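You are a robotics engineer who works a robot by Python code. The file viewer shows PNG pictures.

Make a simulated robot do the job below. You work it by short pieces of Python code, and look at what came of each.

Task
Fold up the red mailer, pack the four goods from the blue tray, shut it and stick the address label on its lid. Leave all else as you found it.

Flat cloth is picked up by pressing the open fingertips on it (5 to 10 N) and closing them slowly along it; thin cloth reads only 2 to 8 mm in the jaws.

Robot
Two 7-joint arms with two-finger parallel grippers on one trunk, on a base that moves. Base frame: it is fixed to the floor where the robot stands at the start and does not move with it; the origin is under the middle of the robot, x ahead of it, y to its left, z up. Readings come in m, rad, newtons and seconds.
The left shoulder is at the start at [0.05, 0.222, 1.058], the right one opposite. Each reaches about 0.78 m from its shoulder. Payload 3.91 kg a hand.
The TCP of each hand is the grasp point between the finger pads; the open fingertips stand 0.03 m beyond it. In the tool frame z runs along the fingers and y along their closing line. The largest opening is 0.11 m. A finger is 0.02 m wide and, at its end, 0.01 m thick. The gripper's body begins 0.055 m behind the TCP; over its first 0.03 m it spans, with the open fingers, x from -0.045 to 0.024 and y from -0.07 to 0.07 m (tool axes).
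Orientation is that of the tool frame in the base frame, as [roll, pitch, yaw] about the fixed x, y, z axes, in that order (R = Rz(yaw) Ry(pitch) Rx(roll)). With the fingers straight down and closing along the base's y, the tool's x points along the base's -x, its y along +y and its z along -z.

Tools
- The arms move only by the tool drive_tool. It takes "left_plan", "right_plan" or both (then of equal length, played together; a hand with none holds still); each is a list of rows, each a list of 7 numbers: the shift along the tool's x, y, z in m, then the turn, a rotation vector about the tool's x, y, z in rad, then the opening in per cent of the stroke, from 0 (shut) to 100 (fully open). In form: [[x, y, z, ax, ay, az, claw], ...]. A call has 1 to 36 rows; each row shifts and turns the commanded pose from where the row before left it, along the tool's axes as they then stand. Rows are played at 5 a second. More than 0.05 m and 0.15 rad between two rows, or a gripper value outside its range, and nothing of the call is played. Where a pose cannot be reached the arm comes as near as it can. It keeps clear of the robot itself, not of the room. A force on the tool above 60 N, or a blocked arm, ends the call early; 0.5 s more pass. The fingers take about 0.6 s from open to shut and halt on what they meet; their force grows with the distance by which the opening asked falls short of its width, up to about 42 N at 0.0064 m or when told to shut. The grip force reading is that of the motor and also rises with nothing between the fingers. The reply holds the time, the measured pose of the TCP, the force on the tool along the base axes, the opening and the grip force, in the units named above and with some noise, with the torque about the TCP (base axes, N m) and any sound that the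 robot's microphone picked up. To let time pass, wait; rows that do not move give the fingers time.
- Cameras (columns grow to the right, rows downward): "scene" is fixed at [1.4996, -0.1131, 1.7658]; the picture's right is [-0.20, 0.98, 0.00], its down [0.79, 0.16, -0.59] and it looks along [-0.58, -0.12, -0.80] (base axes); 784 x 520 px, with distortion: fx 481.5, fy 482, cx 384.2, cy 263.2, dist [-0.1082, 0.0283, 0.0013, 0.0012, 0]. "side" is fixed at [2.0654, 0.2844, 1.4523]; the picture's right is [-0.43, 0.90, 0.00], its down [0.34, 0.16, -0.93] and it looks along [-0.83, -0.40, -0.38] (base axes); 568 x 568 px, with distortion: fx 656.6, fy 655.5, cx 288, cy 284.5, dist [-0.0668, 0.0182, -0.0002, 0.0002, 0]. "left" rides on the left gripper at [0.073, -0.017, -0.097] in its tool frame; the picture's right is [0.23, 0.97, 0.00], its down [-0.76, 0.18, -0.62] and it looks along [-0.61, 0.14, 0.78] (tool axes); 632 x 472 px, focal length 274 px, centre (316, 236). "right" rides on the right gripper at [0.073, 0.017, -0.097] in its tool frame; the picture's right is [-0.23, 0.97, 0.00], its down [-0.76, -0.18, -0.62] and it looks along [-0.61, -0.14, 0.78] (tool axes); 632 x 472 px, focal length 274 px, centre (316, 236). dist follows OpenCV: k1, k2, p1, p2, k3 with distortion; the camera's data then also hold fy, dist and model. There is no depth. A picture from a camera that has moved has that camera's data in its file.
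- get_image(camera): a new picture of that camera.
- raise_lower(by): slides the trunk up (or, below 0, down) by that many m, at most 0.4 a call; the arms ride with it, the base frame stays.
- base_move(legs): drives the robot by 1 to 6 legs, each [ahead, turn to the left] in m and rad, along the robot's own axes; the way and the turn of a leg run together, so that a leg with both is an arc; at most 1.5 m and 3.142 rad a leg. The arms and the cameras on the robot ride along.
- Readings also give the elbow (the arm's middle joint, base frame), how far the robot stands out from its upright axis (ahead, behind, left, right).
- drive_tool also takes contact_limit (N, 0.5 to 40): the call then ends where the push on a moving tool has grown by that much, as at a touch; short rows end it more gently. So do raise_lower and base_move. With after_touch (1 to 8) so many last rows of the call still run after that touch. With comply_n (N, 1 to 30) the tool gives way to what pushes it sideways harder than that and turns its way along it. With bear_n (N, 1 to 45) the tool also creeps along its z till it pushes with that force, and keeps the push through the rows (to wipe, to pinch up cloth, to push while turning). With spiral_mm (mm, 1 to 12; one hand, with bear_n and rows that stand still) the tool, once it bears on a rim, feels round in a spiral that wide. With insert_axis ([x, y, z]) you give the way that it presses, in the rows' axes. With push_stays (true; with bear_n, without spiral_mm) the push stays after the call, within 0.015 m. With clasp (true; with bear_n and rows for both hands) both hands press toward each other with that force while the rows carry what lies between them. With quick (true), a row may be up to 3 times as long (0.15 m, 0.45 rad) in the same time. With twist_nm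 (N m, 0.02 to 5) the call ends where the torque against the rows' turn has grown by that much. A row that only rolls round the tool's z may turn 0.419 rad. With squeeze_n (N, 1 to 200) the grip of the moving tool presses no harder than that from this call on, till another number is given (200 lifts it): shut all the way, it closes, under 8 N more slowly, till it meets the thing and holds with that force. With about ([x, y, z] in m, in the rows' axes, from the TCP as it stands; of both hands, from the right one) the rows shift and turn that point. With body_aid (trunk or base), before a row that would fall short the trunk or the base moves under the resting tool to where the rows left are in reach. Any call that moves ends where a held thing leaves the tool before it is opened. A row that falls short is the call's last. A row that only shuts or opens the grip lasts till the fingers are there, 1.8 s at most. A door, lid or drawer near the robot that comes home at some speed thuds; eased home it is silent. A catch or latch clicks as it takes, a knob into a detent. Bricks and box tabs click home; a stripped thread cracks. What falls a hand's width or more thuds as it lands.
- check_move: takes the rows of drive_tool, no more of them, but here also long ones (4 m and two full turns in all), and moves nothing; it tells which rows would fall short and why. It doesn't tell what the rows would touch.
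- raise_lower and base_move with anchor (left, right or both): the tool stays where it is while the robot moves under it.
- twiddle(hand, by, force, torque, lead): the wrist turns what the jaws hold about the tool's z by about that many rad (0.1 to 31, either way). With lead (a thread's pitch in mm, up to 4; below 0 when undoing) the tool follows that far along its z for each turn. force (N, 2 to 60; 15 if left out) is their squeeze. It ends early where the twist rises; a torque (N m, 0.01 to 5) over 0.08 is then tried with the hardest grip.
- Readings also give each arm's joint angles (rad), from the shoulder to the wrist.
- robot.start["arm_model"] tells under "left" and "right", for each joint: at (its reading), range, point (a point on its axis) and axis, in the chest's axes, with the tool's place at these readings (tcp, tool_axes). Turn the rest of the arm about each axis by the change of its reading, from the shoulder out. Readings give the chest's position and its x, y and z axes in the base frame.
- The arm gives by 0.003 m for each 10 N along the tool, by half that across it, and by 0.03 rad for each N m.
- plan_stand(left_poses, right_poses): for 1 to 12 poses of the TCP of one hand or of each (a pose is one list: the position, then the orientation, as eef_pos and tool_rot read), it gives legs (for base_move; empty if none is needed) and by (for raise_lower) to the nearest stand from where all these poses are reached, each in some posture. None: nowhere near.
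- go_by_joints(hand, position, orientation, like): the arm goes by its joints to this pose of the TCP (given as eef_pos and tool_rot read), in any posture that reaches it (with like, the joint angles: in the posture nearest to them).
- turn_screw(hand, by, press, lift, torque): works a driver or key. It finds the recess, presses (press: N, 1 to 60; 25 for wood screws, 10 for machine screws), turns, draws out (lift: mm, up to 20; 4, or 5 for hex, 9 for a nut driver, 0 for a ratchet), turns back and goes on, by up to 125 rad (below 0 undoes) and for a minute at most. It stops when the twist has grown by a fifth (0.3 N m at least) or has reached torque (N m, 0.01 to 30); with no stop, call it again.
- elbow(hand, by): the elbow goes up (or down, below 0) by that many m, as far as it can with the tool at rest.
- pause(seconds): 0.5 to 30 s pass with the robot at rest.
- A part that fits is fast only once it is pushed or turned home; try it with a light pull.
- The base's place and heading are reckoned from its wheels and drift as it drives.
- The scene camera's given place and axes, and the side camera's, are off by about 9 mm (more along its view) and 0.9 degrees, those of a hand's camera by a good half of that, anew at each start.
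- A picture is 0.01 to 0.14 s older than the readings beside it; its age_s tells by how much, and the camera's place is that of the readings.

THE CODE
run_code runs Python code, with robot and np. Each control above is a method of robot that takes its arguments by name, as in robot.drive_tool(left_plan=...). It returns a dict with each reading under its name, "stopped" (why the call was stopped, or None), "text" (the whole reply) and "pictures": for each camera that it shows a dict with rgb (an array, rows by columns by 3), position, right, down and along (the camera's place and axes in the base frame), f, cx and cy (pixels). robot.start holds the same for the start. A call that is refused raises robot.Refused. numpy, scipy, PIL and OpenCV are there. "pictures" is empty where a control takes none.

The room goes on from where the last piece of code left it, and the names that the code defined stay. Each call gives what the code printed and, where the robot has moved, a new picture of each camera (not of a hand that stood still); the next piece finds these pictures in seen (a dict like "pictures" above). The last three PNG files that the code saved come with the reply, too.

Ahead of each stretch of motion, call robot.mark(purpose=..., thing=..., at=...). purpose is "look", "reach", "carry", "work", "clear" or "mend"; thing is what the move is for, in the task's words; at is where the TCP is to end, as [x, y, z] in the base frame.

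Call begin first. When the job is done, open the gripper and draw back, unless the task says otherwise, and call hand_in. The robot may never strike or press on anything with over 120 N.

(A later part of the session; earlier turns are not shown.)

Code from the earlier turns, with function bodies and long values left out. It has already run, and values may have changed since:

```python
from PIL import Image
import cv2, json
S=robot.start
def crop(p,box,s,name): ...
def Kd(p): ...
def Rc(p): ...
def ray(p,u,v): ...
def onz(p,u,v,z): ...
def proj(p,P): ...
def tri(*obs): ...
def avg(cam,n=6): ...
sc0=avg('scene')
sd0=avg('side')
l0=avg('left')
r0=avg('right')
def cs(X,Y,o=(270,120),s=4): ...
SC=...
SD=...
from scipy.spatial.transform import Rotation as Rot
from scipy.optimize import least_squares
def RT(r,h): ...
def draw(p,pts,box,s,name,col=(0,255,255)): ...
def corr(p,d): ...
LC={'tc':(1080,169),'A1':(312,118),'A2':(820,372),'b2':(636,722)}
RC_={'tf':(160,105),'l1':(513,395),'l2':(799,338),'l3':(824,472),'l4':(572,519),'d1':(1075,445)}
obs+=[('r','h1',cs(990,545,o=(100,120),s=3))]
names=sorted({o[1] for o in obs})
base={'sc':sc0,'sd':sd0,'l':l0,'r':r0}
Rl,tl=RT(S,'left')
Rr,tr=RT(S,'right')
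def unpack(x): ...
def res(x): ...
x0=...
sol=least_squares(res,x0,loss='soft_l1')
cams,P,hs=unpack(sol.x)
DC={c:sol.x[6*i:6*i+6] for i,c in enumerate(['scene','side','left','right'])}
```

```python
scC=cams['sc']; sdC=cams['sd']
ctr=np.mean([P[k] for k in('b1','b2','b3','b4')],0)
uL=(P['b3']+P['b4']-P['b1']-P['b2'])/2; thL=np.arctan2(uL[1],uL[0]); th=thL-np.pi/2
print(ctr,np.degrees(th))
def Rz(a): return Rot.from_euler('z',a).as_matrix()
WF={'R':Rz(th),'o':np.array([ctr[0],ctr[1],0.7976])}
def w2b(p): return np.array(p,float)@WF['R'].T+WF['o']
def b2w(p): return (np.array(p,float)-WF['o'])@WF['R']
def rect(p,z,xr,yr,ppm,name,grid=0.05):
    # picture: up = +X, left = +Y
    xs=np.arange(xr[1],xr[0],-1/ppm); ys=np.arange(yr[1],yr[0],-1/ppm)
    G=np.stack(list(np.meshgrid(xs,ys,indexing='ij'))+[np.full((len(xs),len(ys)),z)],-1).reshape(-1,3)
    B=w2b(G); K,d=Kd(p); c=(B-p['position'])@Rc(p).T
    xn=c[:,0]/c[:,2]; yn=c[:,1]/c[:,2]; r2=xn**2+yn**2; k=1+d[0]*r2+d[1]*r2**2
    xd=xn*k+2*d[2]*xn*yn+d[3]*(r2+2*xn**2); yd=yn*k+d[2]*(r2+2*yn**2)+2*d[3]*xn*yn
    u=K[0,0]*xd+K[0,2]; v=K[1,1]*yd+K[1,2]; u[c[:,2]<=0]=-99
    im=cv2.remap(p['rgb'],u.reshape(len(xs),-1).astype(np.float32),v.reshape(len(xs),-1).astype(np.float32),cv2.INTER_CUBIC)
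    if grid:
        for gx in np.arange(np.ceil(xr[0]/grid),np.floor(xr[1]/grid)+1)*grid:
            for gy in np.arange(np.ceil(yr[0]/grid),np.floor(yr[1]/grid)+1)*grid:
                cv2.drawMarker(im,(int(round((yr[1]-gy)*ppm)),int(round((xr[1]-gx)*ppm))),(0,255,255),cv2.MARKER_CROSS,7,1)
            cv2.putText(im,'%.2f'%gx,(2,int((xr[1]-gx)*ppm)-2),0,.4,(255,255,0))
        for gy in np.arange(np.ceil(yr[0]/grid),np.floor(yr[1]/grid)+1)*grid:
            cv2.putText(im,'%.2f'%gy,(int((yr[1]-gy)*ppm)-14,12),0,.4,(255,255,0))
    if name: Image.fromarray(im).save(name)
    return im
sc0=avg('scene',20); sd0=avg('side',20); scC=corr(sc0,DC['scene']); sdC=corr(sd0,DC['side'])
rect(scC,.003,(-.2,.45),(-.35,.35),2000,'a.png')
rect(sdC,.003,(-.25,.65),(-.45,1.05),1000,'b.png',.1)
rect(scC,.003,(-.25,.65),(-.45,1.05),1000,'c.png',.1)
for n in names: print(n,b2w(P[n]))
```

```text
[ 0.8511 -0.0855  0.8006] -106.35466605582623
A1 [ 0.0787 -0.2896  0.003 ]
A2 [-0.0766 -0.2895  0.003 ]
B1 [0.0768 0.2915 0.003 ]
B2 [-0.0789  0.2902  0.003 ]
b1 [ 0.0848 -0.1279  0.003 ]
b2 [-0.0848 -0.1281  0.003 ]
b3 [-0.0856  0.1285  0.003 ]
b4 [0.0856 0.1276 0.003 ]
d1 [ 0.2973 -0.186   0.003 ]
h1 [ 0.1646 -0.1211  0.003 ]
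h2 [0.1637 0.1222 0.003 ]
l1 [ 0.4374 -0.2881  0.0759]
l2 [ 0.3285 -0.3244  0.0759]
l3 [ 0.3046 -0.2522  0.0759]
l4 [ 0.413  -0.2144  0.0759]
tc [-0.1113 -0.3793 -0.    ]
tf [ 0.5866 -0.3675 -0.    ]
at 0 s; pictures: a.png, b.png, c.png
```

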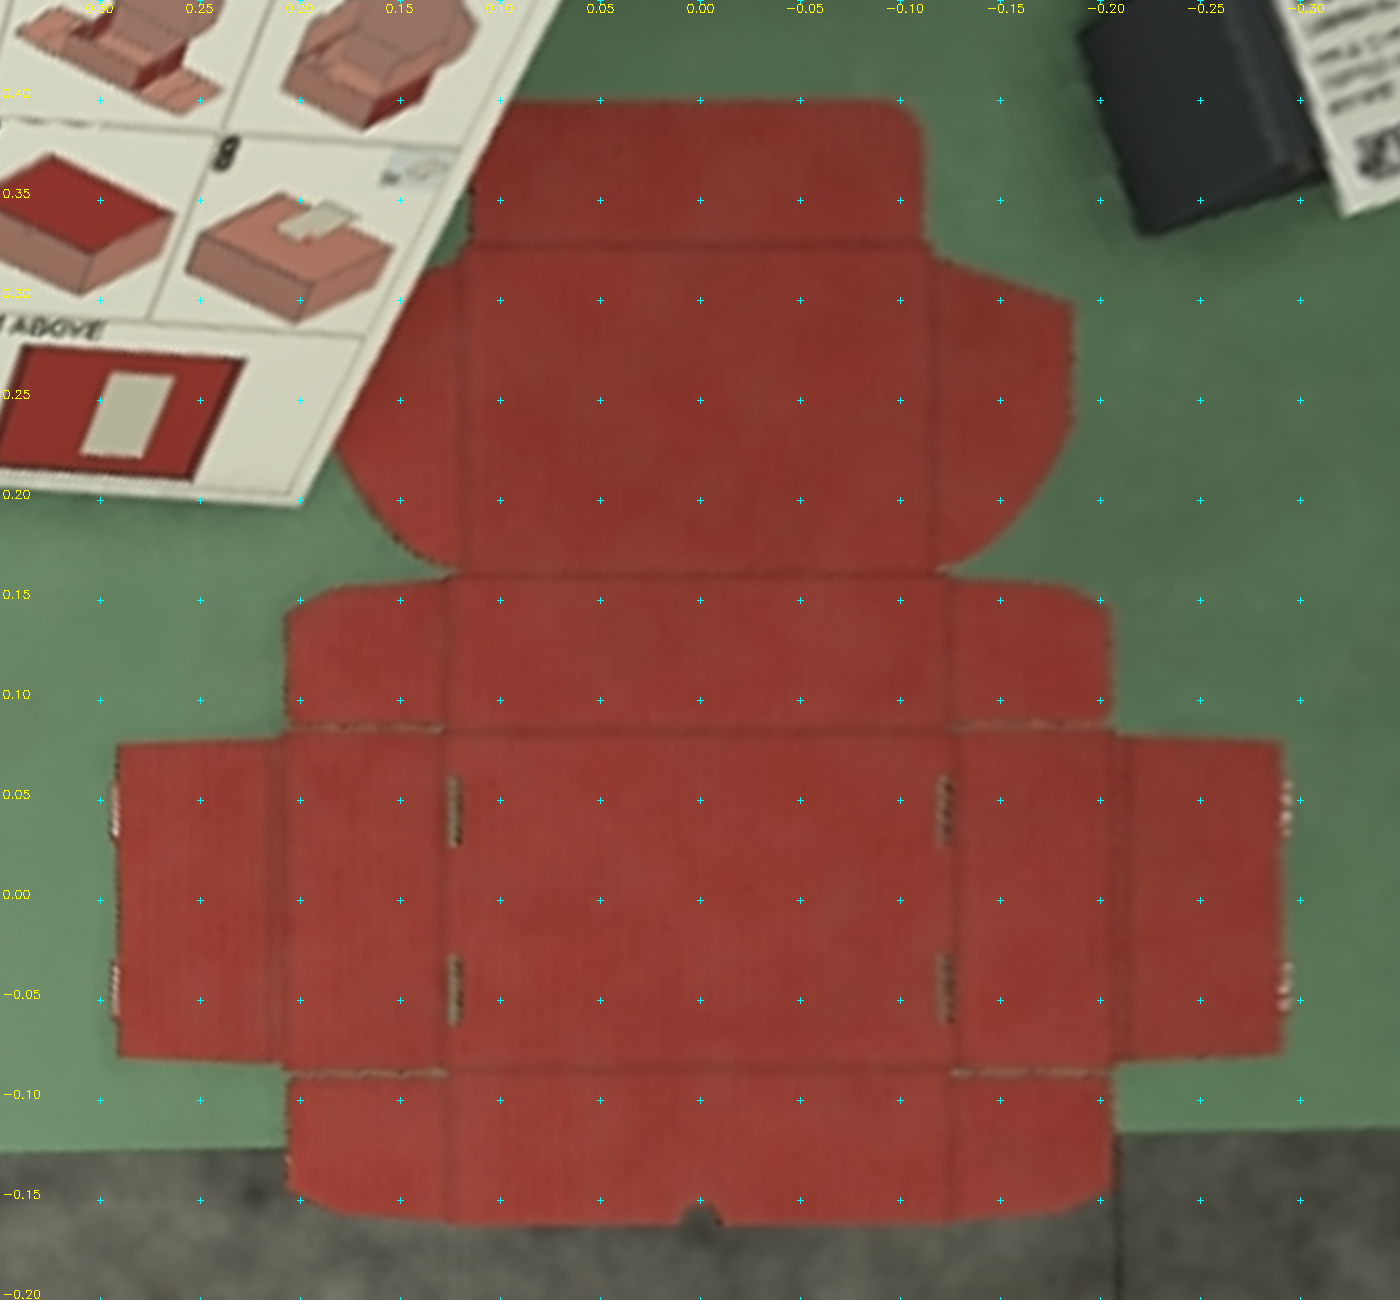

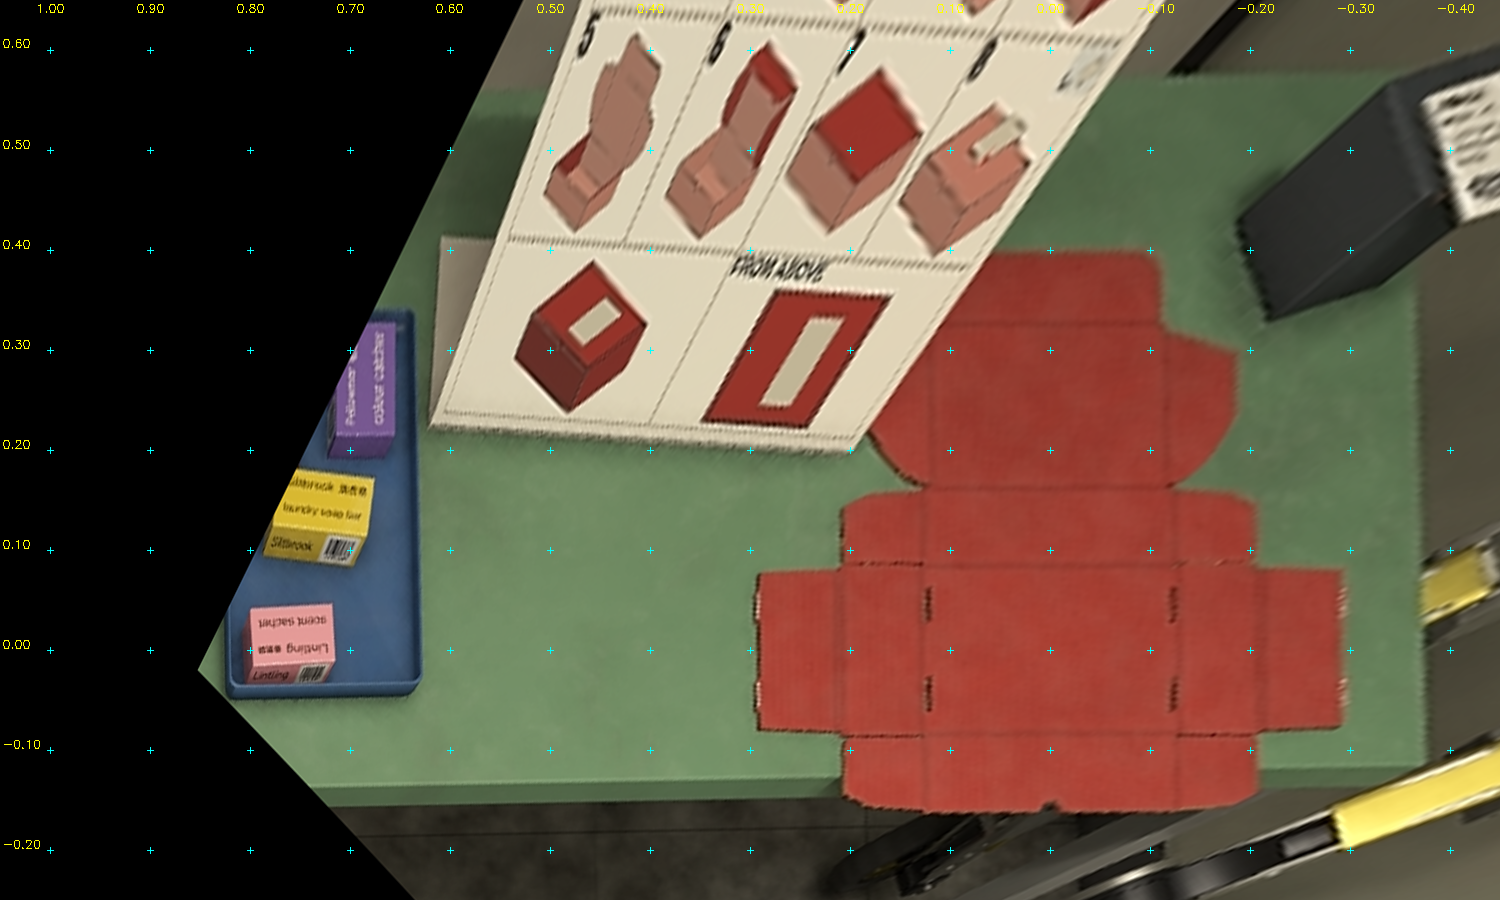

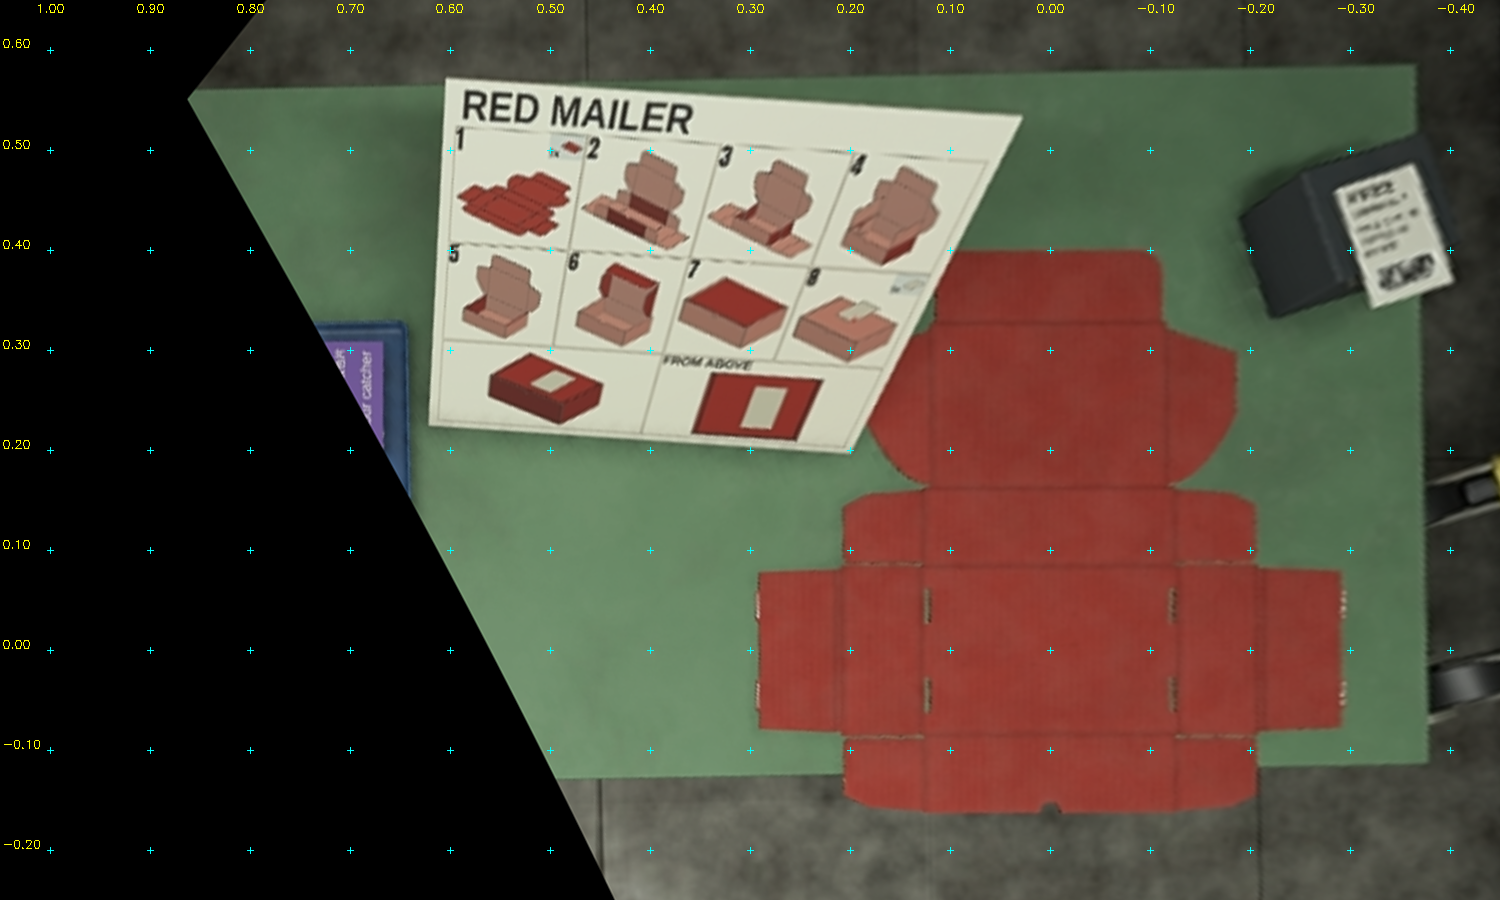

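```python
import time
lC=corr(l0,DC['left'])
for uv in [(555,232),(612,268),(316,62),(620,400),(500,10),(631,150)]: print(uv,onz(lC,*uv,0))
for uv in [(240,97),(780,222),(783,519),(420,500),(0,335),(600,170)]: print('floor',uv,onz(scC,*uv,0))
# robot body points and card top
print('knee',tri((scC,516,133),(sdC,518,285)),'pelvis front',tri((scC,492,97),(sdC,483,238)))
print('card tops',tri((scC,255.5,224.5),(sdC,196,208.5))[0],b2w(tri((scC,255.5,224.5),(sdC,196,208.5))[0]),b2w(tri((scC,88,401),(sdC,1.5,255.5))[0]))
AM=S['arm_model']
def fk(h,q,full=False):
    m=AM[h]; R=np.eye(3); t=np.zeros(3); pts=[];axs=[]
    for a,p,ax,qq in zip(m['at'],m['point'],m['axis'],q):
        p=np.array(p);ax=np.array(ax);ax=ax/np.linalg.norm(ax)
        pts.append(R@p+t);axs.append(R@ax)
        r=Rot.from_rotvec(ax*(qq-a)).as_matrix(); t=R@(p-r@p)+t; R=R@r
    T=R@np.array(m['tcp'])+t; RR=R@np.array(m['tool_axes']).T
    return (T,RR,np.array(pts),np.array(axs)) if full else (T,RR)
def ik(h,T,R,q0,it=60):
    rg=np.array(AM[h]['range']); q=np.array(q0,float)
    for i in range(it):
        t,r,pts,axs=fk(h,q,True)
        e=np.r_[T-t,0.3*Rot.from_matrix(R@r.T).as_rotvec()]
        if np.linalg.norm(e)<2e-4: break
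        J=np.vstack([np.cross(axs,t-pts).T,0.3*axs.T]); w=np.ones(7)
        for k in range(2):
            Jw=J*w; dq=w*(Jw.T@np.linalg.solve(Jw@Jw.T+1e-4*np.eye(6),e))
            bad=((q+dq<rg[:,0]+.03)&(dq<0))|((q+dq>rg[:,1]-.03)&(dq>0))
            if not bad.any(): break
            w[bad]=0.02
        dq*=min(1,.4/np.abs(dq).max()); q=np.clip(q+dq,rg[:,0]+.02,rg[:,1]-.02)
    return q,np.linalg.norm(e)
print(fk('left',S['left_joint angles']))
print(fk('right',np.zeros(7),True))
big=np.hstack([cv2.resize(l0['rgb'],None,fx=2,fy=2)]); Image.fromarray(big).save('a.png')
```

```text
(555, 232) [0.991  1.5011 0.    ]
(612, 268) [1.1458 2.0383 0.    ]
(316, 62) [0.5222 0.0681 0.    ]
(620, 400) [2.7118 3.8086 0.    ]
(500, 10) [0.2429 0.6279 0.    ]
(631, 150) [0.5301 1.4819 0.    ]
floor (240, 97) [-0.9248 -1.4852  0.    ]
floor (780, 222) [-0.4341  1.6523  0.    ]
floor (783, 519) [ 1.0509  1.2194 -0.    ]
floor (420, 500) [ 1.1756 -0.0482  0.    ]
floor (0, 335) [ 0.8926 -1.9368  0.    ]
floor (600, 170) [-0.6357  0.7079 -0.    ]
knee (array([-0.0209,  0.1173,  0.6323]), [0.0034, 0.0034]) pelvis front (array([ 0.004, -0.004,  0.786]), [0.0029, 0.0029])
card tops [ 0.9378 -0.4721  1.0623] [0.3466 0.192  0.2647] [0.3735 0.612  0.2651]
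(array([0.4615, 0.0602, 0.0244]), array([[-1.    ,  0.0008, -0.0009],
       [ 0.0007,  1.    ,  0.0013],
       [ 0.0009,  0.0013, -1.    ]]))
(array([ 0.0499, -0.2222, -0.7756]), array([[-1.    ,  0.    , -0.0001],
       [ 0.    ,  1.    ,  0.0002],
       [ 0.0001,  0.0002, -1.    ]]), array([[ 0.05  , -0.1578,  0.    ],
       [ 0.05  , -0.2222,  0.    ],
       [ 0.05  , -0.2222, -0.0893],
       [ 0.07  , -0.2222, -0.2976],
       [ 0.05  , -0.2221, -0.3898],
       [ 0.05  , -0.2221, -0.5856],
       [ 0.05  , -0.2222, -0.6406]]), array([[ 0.    , -1.    ,  0.    ],
       [-1.    ,  0.    ,  0.    ],
       [-0.    ,  0.    , -1.    ],
       [-0.    , -1.    , -0.0001],
       [ 0.    ,  0.0002, -1.    ],
       [ 0.    , -1.    , -0.0001],
       [-0.0001,  0.0002, -1.    ]]))
at 0 s; pictures: a.png
```

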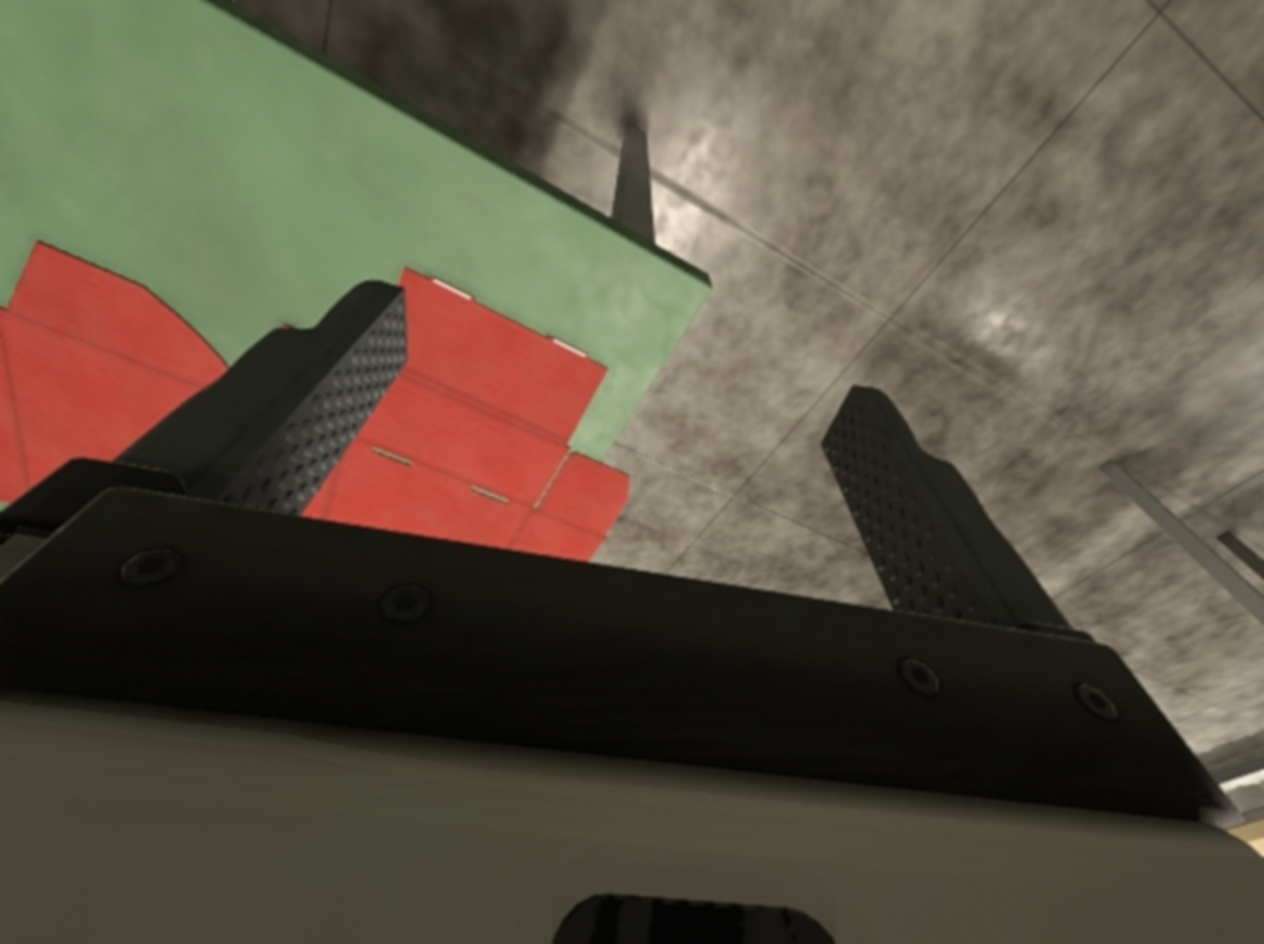

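```python
from scipy.spatial.transform import Slerp
D=np.radians
def Rx(a): return Rot.from_euler('x',a).as_matrix()
def Ry(a): return Rot.from_euler('y',a).as_matrix()
R0=np.diag([-1.,1,-1])
def ori(pitch=0,roll=0,yaw=0):
    # yaw about the finger axis first; pitch>0: fingers point ahead; roll>0: fingers point to the left (work frame)
    return Rx(D(roll))@Ry(D(-pitch))@Rz(D(yaw))@R0
def rows_from(p0,R0_,seq):
    out=[];p,R=p0,R0_
    for (q,Q,g) in seq:
        out.append([float(v) for v in np.r_[R.T@(q-p),Rot.from_matrix(R.T@Q).as_rotvec(),np.clip(g,0,100)]]); p,R=q,Q
    return out
def hypo(h,stand,poses):
    # poses in work frame, for a robot standing at stand=(X,Y)
    p0,Ra=RT(S,h); seq=[(np.array([p[0]-stand[0],p[1]-stand[1],p[2]+.7976]),R,50) for p,R in poses]
    r=robot.check_move(**{h+'_plan':rows_from(p0,Ra,seq)}); return r['text']
def tip(p,R,off=(0,0,.03)): return (np.array(p,float)-R@np.array(off),R)
for st in [(-.42,.1),(-.46,.05)]:
    print('STAND',st)
    for nm,h,ps in [('front closed tilt','right',[tip((-.17,-.08,.1),ori(10)),tip((-.16,-.08,-.02),ori(25)),tip((-.06,-.08,.05),ori(25))]),
                 ('front straddle','right',[tip((-.11,-.04,.1),ori(0,0,90)),tip((-.11,-.04,-.01),ori(20,0,90)),tip((-.07,-.04,.04),ori(-20,0,90))]),
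                 ('dust','right',[tip((.1,-.2,.1),ori(10)),tip((.26,-.14,0),ori(20)),tip((.26,-.14,0.02),ori(20,45))]),
                 ('hold','left',[tip((-.02,.06,.1),ori(0,-10)),tip((-.02,.06,0),ori(10,-15))])]:
        print(nm,':',hypo(h,st,ps))
```

```text
STAND (-0.42, 0.1)
Traceback (most recent call last):
  File "code8", line 26, in <module>
    print(nm,':',hypo(h,st,ps))
                 ~~~~^^^^^^^^^
  File "code8", line 18, in hypo
    r=robot.check_move(**{h+'_plan':rows_from(p0,Ra,seq)}); return r['text']
                                    ~~~~~~~~~^^^^^^^^^^^
  File "code8", line 13, in rows_from
    out.append([float(v) for v in np.r_[R.T@(q-p),Rot.from_matrix(R.T@Q).as_rotvec(),np.clip(g,0,100)]]); p,R=q,Q
                                                  ~~~~~~~~~~~~~~~^^^^^^^
ValueError: Expected `matrix` to have shape (3, 3) or (N, 3, 3), got (3,)
at 0 s; pictures: none, as the robot has not moved
```

```python
def hypo(h,stand,poses):
    Ra,p0=RT(S,h); seq=[(np.array([p[0]-stand[0],p[1]-stand[1],p[2]+.7976]),R,50) for p,R in poses]
    r=robot.check_move(**{h+'_plan':rows_from(p0,Ra,seq)}); return r['text']
for st in [(-.42,.1),(-.46,.05)]:
    print('STAND',st)
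    for nm,h,ps in [('front closed tilt','right',[tip((-.17,-.08,.1),ori(10)),tip((-.16,-.08,-.02),ori(25)),tip((-.06,-.08,.05),ori(25))]),
                 ('front straddle','right',[tip((-.11,-.04,.1),ori(0,0,90)),tip((-.11,-.04,-.01),ori(20,0,90)),tip((-.07,-.04,.04),ori(-20,0,90))]),
                 ('front straddle2','right',[tip((-.11,-.04,.1),ori(0,0,-90)),tip((-.11,-.04,-.01),ori(20,0,-90)),tip((-.07,-.04,.04),ori(-20,0,-90))]),
                 ('dust','right',[tip((.1,-.2,.1),ori(10)),tip((.26,-.14,0),ori(20)),tip((.26,-.14,0.02),ori(20,45))]),
                 ('hold','left',[tip((-.02,.06,.1),ori(0,-10)),tip((-.02,.06,0),ori(10,-15))])]:
        print(nm,':',hypo(h,st,ps))
```

```text
STAND (-0.42, 0.1)
front closed tilt : right hand would fall short: row 1, 2, 3 (row 1: joint 4 at its end (1 is at the shoulder); short by 0.066 m and 0.052 rad; another posture of the arm reaches the last pose; with body_aid the robot looks for a place from which the rows are in reach)
front straddle : right hand would fall short: row 1, 2, 3 (row 1: joint 1, 7 at its end (1 is at the shoulder); short by 0.055 m and 0.401 rad; another posture of the arm reaches the last pose; with body_aid the robot looks for a place from which the rows are in reach)
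front straddle2 : right hand would fall short: row 2 (row 2: joint 2, 4 at its end (1 is at the shoulder); short by 0.017 m and 0.052 rad; another posture of the arm reaches the last pose; with body_aid the robot looks for a place from which the rows are in reach)
dust : right hand would fall short: row 2, 3 (row 2: joint 1, 2 at its end (1 is at the shoulder); short by 0.096 m and 0.07 rad; another posture of the arm reaches the last pose; with body_aid the robot looks for a place from which the rows are in reach)
hold : every row is in reach
STAND (-0.46, 0.05)
front closed tilt : right hand would fall short: row 2, 3 (row 2: joint 2, 4 at its end (1 is at the shoulder); short by 0.097 m and 0.209 rad; another posture of the arm reaches the last pose; with body_aid the robot looks for a place from which the rows are in reach)
front straddle : right hand would fall short: row 1, 2, 3 (row 1: joint 1, 7 at its end (1 is at the shoulder); short by 0.062 m and 0.367 rad; another posture of the arm reaches the last pose; with body_aid the robot looks for a place from which the rows are in reach)
front straddle2 : right hand would fall short: row 2, 3 (row 2: joint 1, 2 at its end (1 is at the shoulder); short by 0.088 m and 0.262 rad; another posture of the arm reaches the last pose; with body_aid the robot looks for a place from which the rows are in reach)
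dust : right hand would fall short: row 2, 3 (row 2: joint 1, 2 at its end (1 is at the shoulder); short by 0.165 m and 0.157 rad; no clear posture reaches the last pose from here; it does with the base 0.1 m ahead and 0.0 to the left; it does with the tool turned by [0.0, -0.367, -0.367] rad about the base axes; with body_aid the robot looks for a place from which the rows are in reach)
hold : every row is in reach
at 0 s; pictures: scene, side
```

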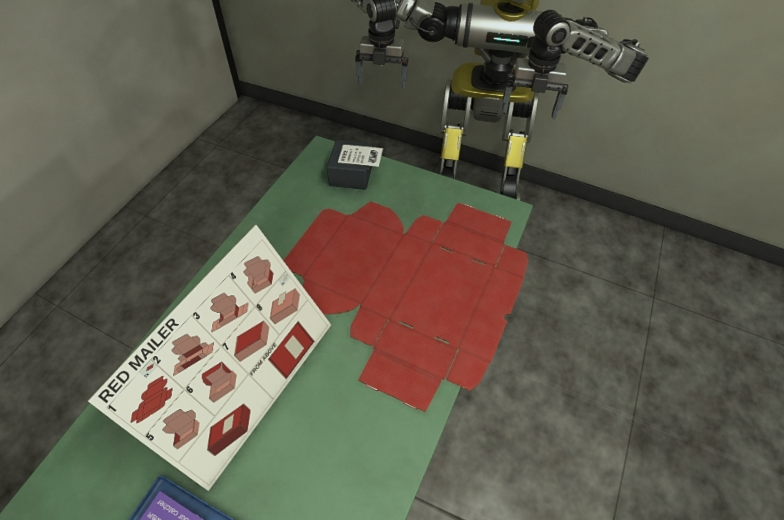

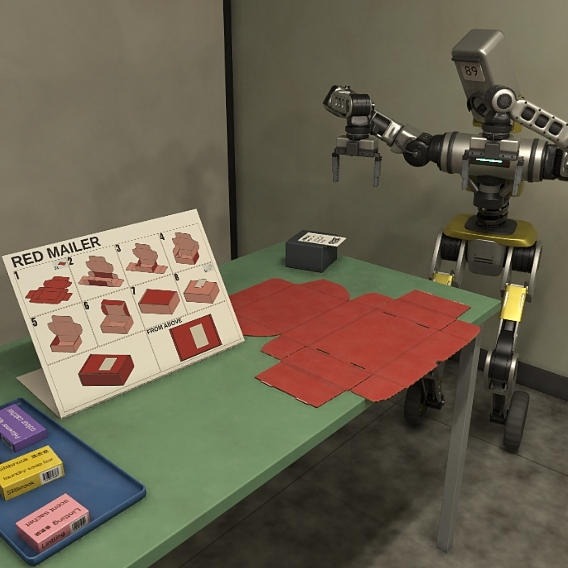

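```python
rng=np.random.default_rng(0)
def margin(h,q):
    rg=np.array(AM[h]['range']); return np.minimum(q-rg[:,0],rg[:,1]-q)
def sols(h,T,R,n=40):
    rg=np.array(AM[h]['range']); out=[]
    for i in range(n):
        q,e=ik(h,T,R,rng.uniform(rg[:,0]*.8,rg[:,1]*.8),it=50)
        if e<5e-4: out.append(q)
    return out
def best(h,st,p,R,zc=.2606,n=40,k=2):
    T=np.array([p[0]-st[0],p[1]-st[1],p[2]-zc]); s=sols(h,T,R,n)
    s=[q for q in s if q[1]<1.5]
    def sc(q):
        m=margin(h,q); m[3]+=.3; return -m.min()
    s.sort(key=sc)
    return [(np.round(q,2),np.round(fk(h,q,True)[2][3]+[st[0],st[1],zc],2)) for q in s[:k]]
st=(-.42,.1)
t0=time.time()
for zc in (.26,.36):
  print('chest',zc)
  for nm,h,(p,R) in [('front tilt','right',tip((-.16,-.08,-.02),ori(25))),('straddle','right',tip((-.11,-.04,-.01),ori(20,0,-90))),('straddle+','right',tip((-.11,-.04,-.01),ori(20,0,90))),
     ('dust0','right',tip((.26,-.14,0),ori(20))),('dust1','right',tip((.26,-.14,0.02),ori(20,45))),('dust end','right',tip((.07,-.14,0.17),Ry(D(-80))@ori(20,90))),
     ('side','right',tip((0,-.25,0),ori())),('mid','right',tip((0,-.1,0),ori())),('side','left',tip((0,.25,0),ori())),('mid','left',tip((0,.06,0),ori()))]:
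    print(nm,h,best(h,st,p,R,zc,n=25,k=1))
print(time.time()-t0)
```

```text
chest 0.26
front tilt right []
straddle right []
straddle+ right []
dust0 right [(array([ 1.49,  0.41, -1.61,  0.77,  1.44, -1.14,  0.4 ]), array([-0.09, -0.22,  0.24]))]
dust1 right [(array([ 1.28,  0.34, -0.4 ,  0.26,  1.31, -1.35, -0.2 ]), array([-0.09, -0.21,  0.2 ]))]
dust end right [(array([ 0.92,  1.  , -1.09,  1.18,  0.09,  1.47,  1.5 ]), array([-0.22, -0.36,  0.16]))]
side right [(array([ 1.98,  1.15, -2.22,  1.81,  1.67, -1.27,  0.59]), array([-0.24, -0.39,  0.3 ]))]
mid right [(array([ 1.95,  0.76, -2.2 ,  1.9 ,  1.73, -1.15,  1.02]), array([-0.15, -0.32,  0.33]))]
side left [(array([ 1.75,  0.68, -1.93,  1.87,  1.64, -1.3 ,  1.16]), array([-0.13,  0.5 ,  0.3 ]))]
mid left [(array([ 1.7 ,  0.09, -1.86,  1.5 ,  1.72, -1.31,  1.38]), array([-0.07,  0.33,  0.29]))]
chest 0.36
front tilt right []
straddle right [(array([ 1.38,  0.71, -2.13,  2.36, -2.54,  1.32,  0.34]), array([-0.14, -0.3 ,  0.31]))]
straddle+ right [(array([ 0.85,  0.82, -1.57,  2.36,  0.5 , -1.54, -0.01]), array([-0.21, -0.33,  0.22]))]
dust0 right [(array([ 1.31,  0.29, -1.62,  0.53,  1.45, -0.96,  0.29]), array([-0.09, -0.19,  0.28]))]
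dust1 right []
dust end right [(array([ 0.78,  0.79, -1.02,  0.85, -0.03,  1.66,  1.38]), array([-0.21, -0.32,  0.21]))]
side right [(array([ 1.2 ,  1.15, -1.56,  1.7 ,  1.37, -1.27,  0.59]), array([-0.24, -0.39,  0.31]))]
mid right [(array([ 1.37,  0.81, -1.78,  1.8 ,  1.35, -1.26,  1.04]), array([-0.16, -0.32,  0.31]))]
side left [(array([ 1.41,  0.66, -1.83,  1.77, -1.77,  1.24, -1.99]), array([-0.13,  0.49,  0.32]))]
mid left [(array([ 1.22,  0.1 , -1.59,  1.39,  1.24, -1.46,  1.32]), array([-0.09,  0.33,  0.26]))]
10.560607194900513
at 0 s; pictures: none, as the robot has not moved
```

```python
def roll_out(s,legs,n=20):
    x,y,a=s; path=[]
    for d,t in legs:
        for i in range(n):
            a+=t/n/2; x+=d/n*np.cos(a); y+=d/n*np.sin(a); a+=t/n/2; path.append((x,y,a))
    return np.array(path)
s0=np.r_[b2w([-.0026,.0026,0])[:2],0.001-th]
def tdist(p): return np.hypot(np.maximum(0,np.maximum(-.12-p[:,0],p[:,0]-.59)),np.maximum(0,-.38-p[:,1]))
def mk(x): return [[x[0],x[1]],[x[2],x[3]],[x[4],x[5]]]
def f(x):
    p=roll_out(s0,mk(x)); e=p[-1]-[-.54,.2,0]
    return np.r_[100*e,30*np.maximum(0,.40-tdist(p)).max(),(x[0]-.15),(x[4]-.25),.1*x[1],.1*x[2]]
o=least_squares(f,[.15,1.4,1.2,-1.6,.25,-1.6]); legs=np.round(mk(o.x),3).tolist(); p=roll_out(s0,legs)
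print(s0,legs,p[-1],tdist(p).min()); print(p[::6])
```

```text
[ 0.1559 -0.844   1.8572] [[0.128, 1.436], [1.341, -1.938], [0.256, -1.355]] [-0.5394  0.1998  0.0002] 0.39997697372578667
[[ 0.1538 -0.8379  1.929 ]
 [ 0.1331 -0.8059  2.3598]
 [ 0.101  -0.7855  2.7906]
 [ 0.0632 -0.7803  3.2214]
 [-0.2739 -0.751   2.8087]
 [-0.596  -0.5193  2.2273]
 [-0.738  -0.1488  1.6459]
 [-0.712   0.0877  1.152 ]
 [-0.6675  0.1497  0.7455]
 [-0.6022  0.1891  0.339 ]]
at 0 s; pictures: none, as the robot has not moved
```

```python
robot.mark(purpose="reach",thing="red mailer",at=[float(v) for v in w2b([-.216,-.135,.23])])
r=robot.base_move(legs=legs); print(r['text']); last=r
```

```text
time_s: 13.6
left_eef_pos: [1.1384, -0.0857, 1.0821]
left_tool_rot: [3.141, 0.001, 1.338]
left_wrist_force: [0.3, 0.1, 0.1]
left_ft_torque: [-0.01, 0.03, 0.03]
left_opening: 0.1099
left_grasp_force: 0.1
left_joint angles: [1.859, 0.269, -1.262, 1.293, -1.389, 2.011, -2.033]
left_elbow: [1.385, -0.0073, 1.1467]
right_eef_pos: [0.7868, 0.1387, 1.0281]
right_tool_rot: [-3.141, 0.001, 1.335]
right_wrist_force: [0.5, 0.7, -0.4]
right_ft_torque: [-0.02, -0.01, 0.01]
right_opening: 0.1099
right_grasp_force: 0.0
right_joint angles: [-0.094, 2.023, 0.426, 2.058, -1.026, 1.618, -2.522]
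right_elbow: [0.6965, 0.4122, 1.1918]
trunk travel left (down, up): [-0.3, 0.182]
robot x, y, heading: [1.186, 0.3754, -1.804]
stands out: [0.507, 0.293, 0.353, 0.56]
chest position: [1.1878, 0.3775, 1.0583]
chest axes: [[-0.2325, -0.9726, 0.0002], [0.9726, -0.2325, -0.0001], [0.0002, 0.0001, 1.0]]
cut short: leg 2
at 14 s; pictures: scene, right, left, side
```

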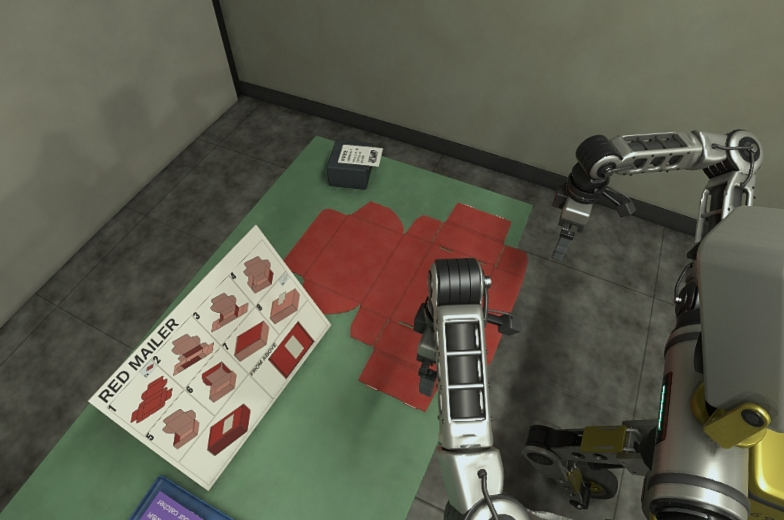

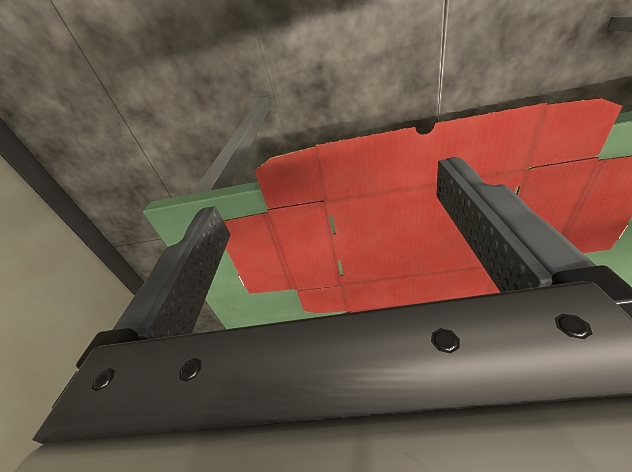

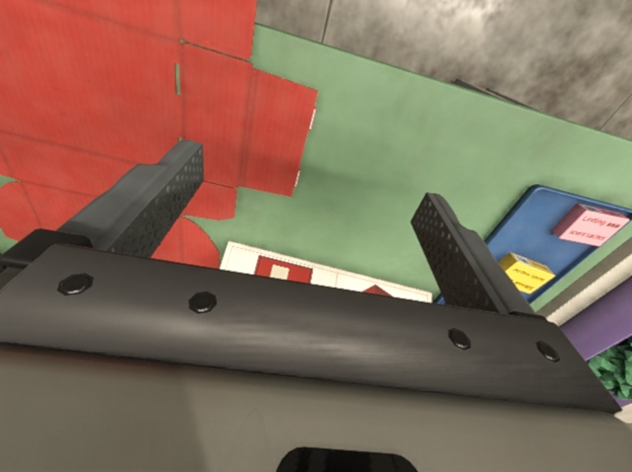

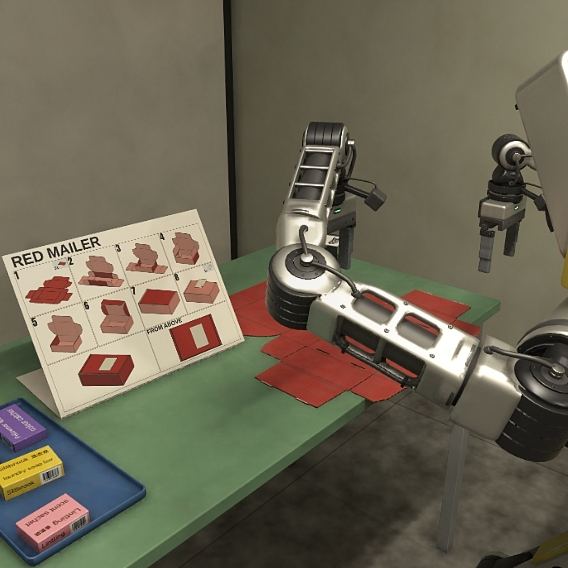

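```python
r1=avg('right',8); l1=avg('left',8); sc1=avg('scene',8); sd1=avg('side',8); S1=last
crop(r1,(130,110,450,330),4.5,'a.png')
crop(r1,(400,80,632,270),5,'b.png')
crop(l1,(0,0,340,280),4,'c.png')
```

```text
at 14 s; pictures: a.png, b.png, c.png
```

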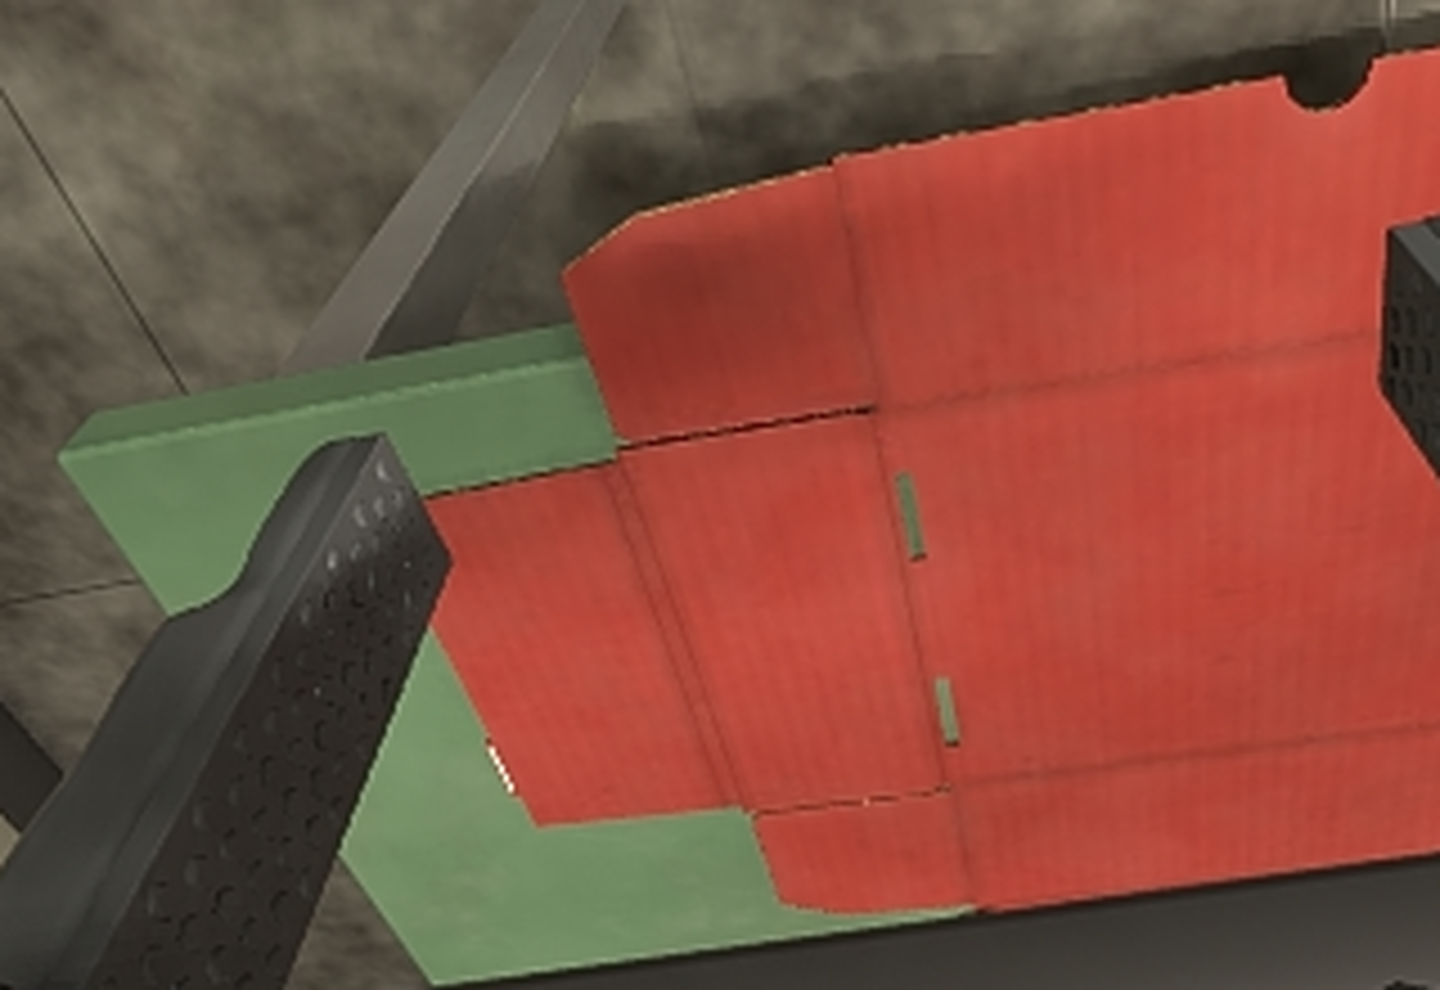

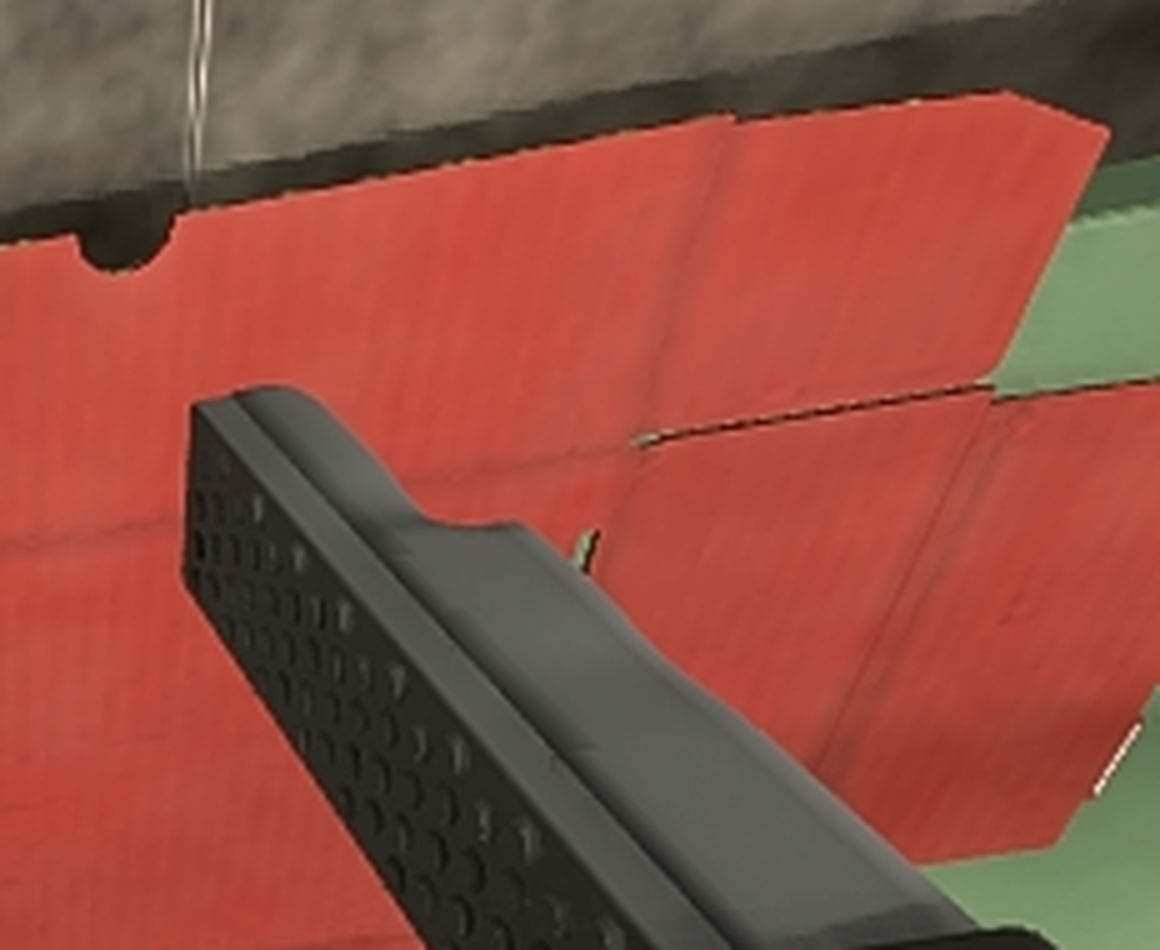

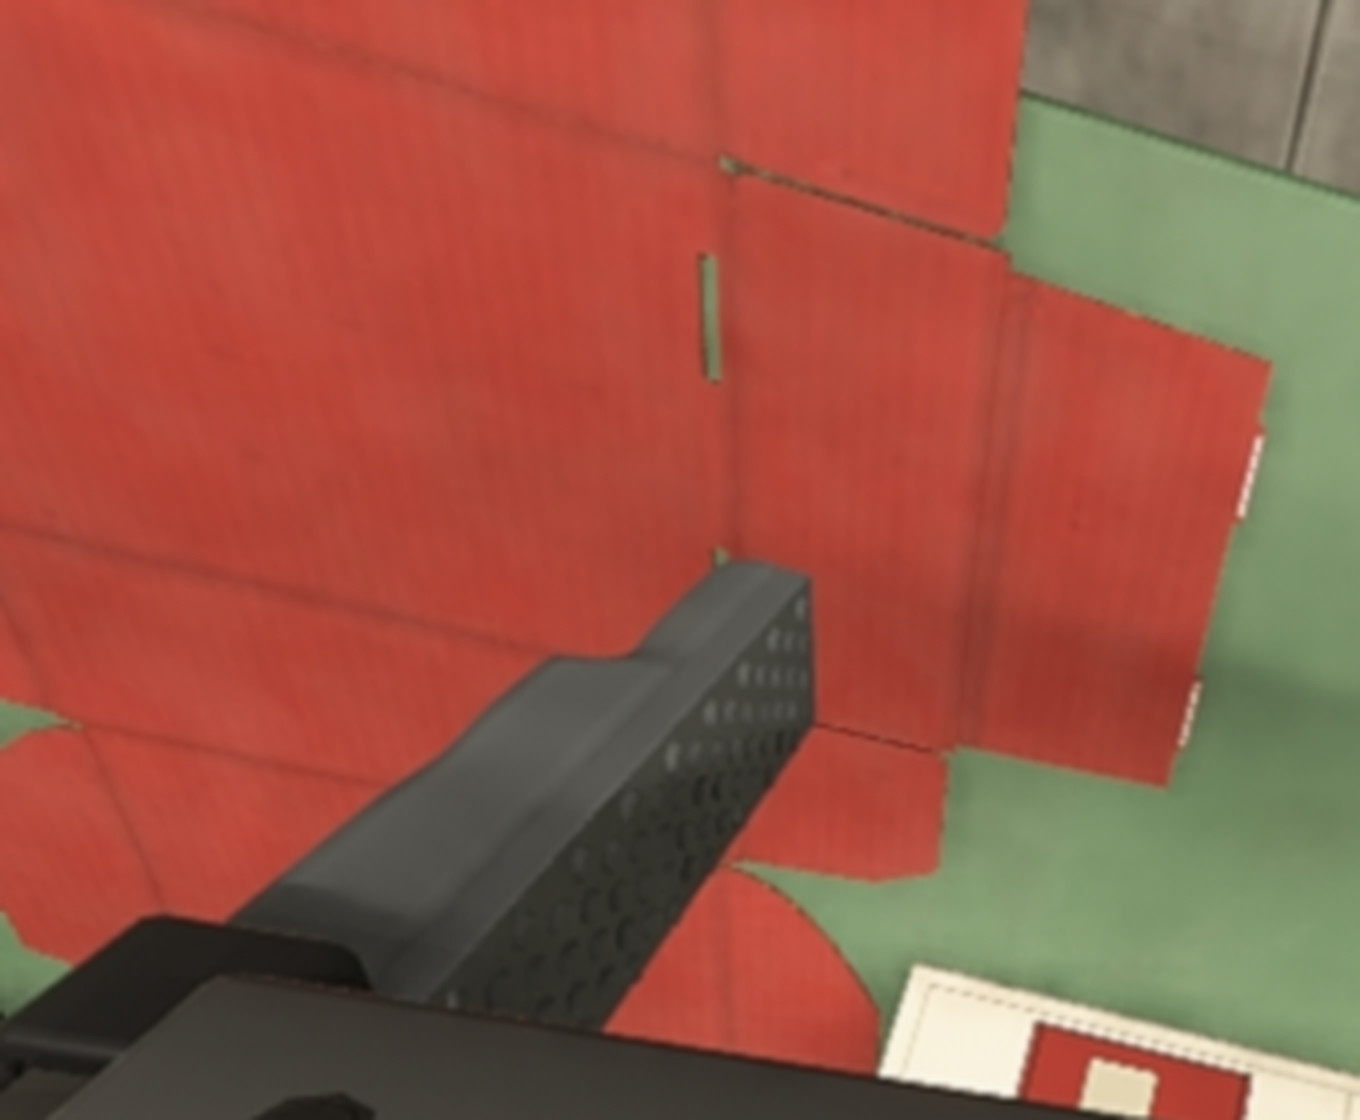

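```python
crop(sc1,(520,120,660,280),7,'a.png')
crop(sd1,(450,120,568,290),7,'b.png')
crop(sd1,(270,110,400,300),6,'c.png')
```

```text
at 14 s; pictures: a.png, b.png, c.png
```

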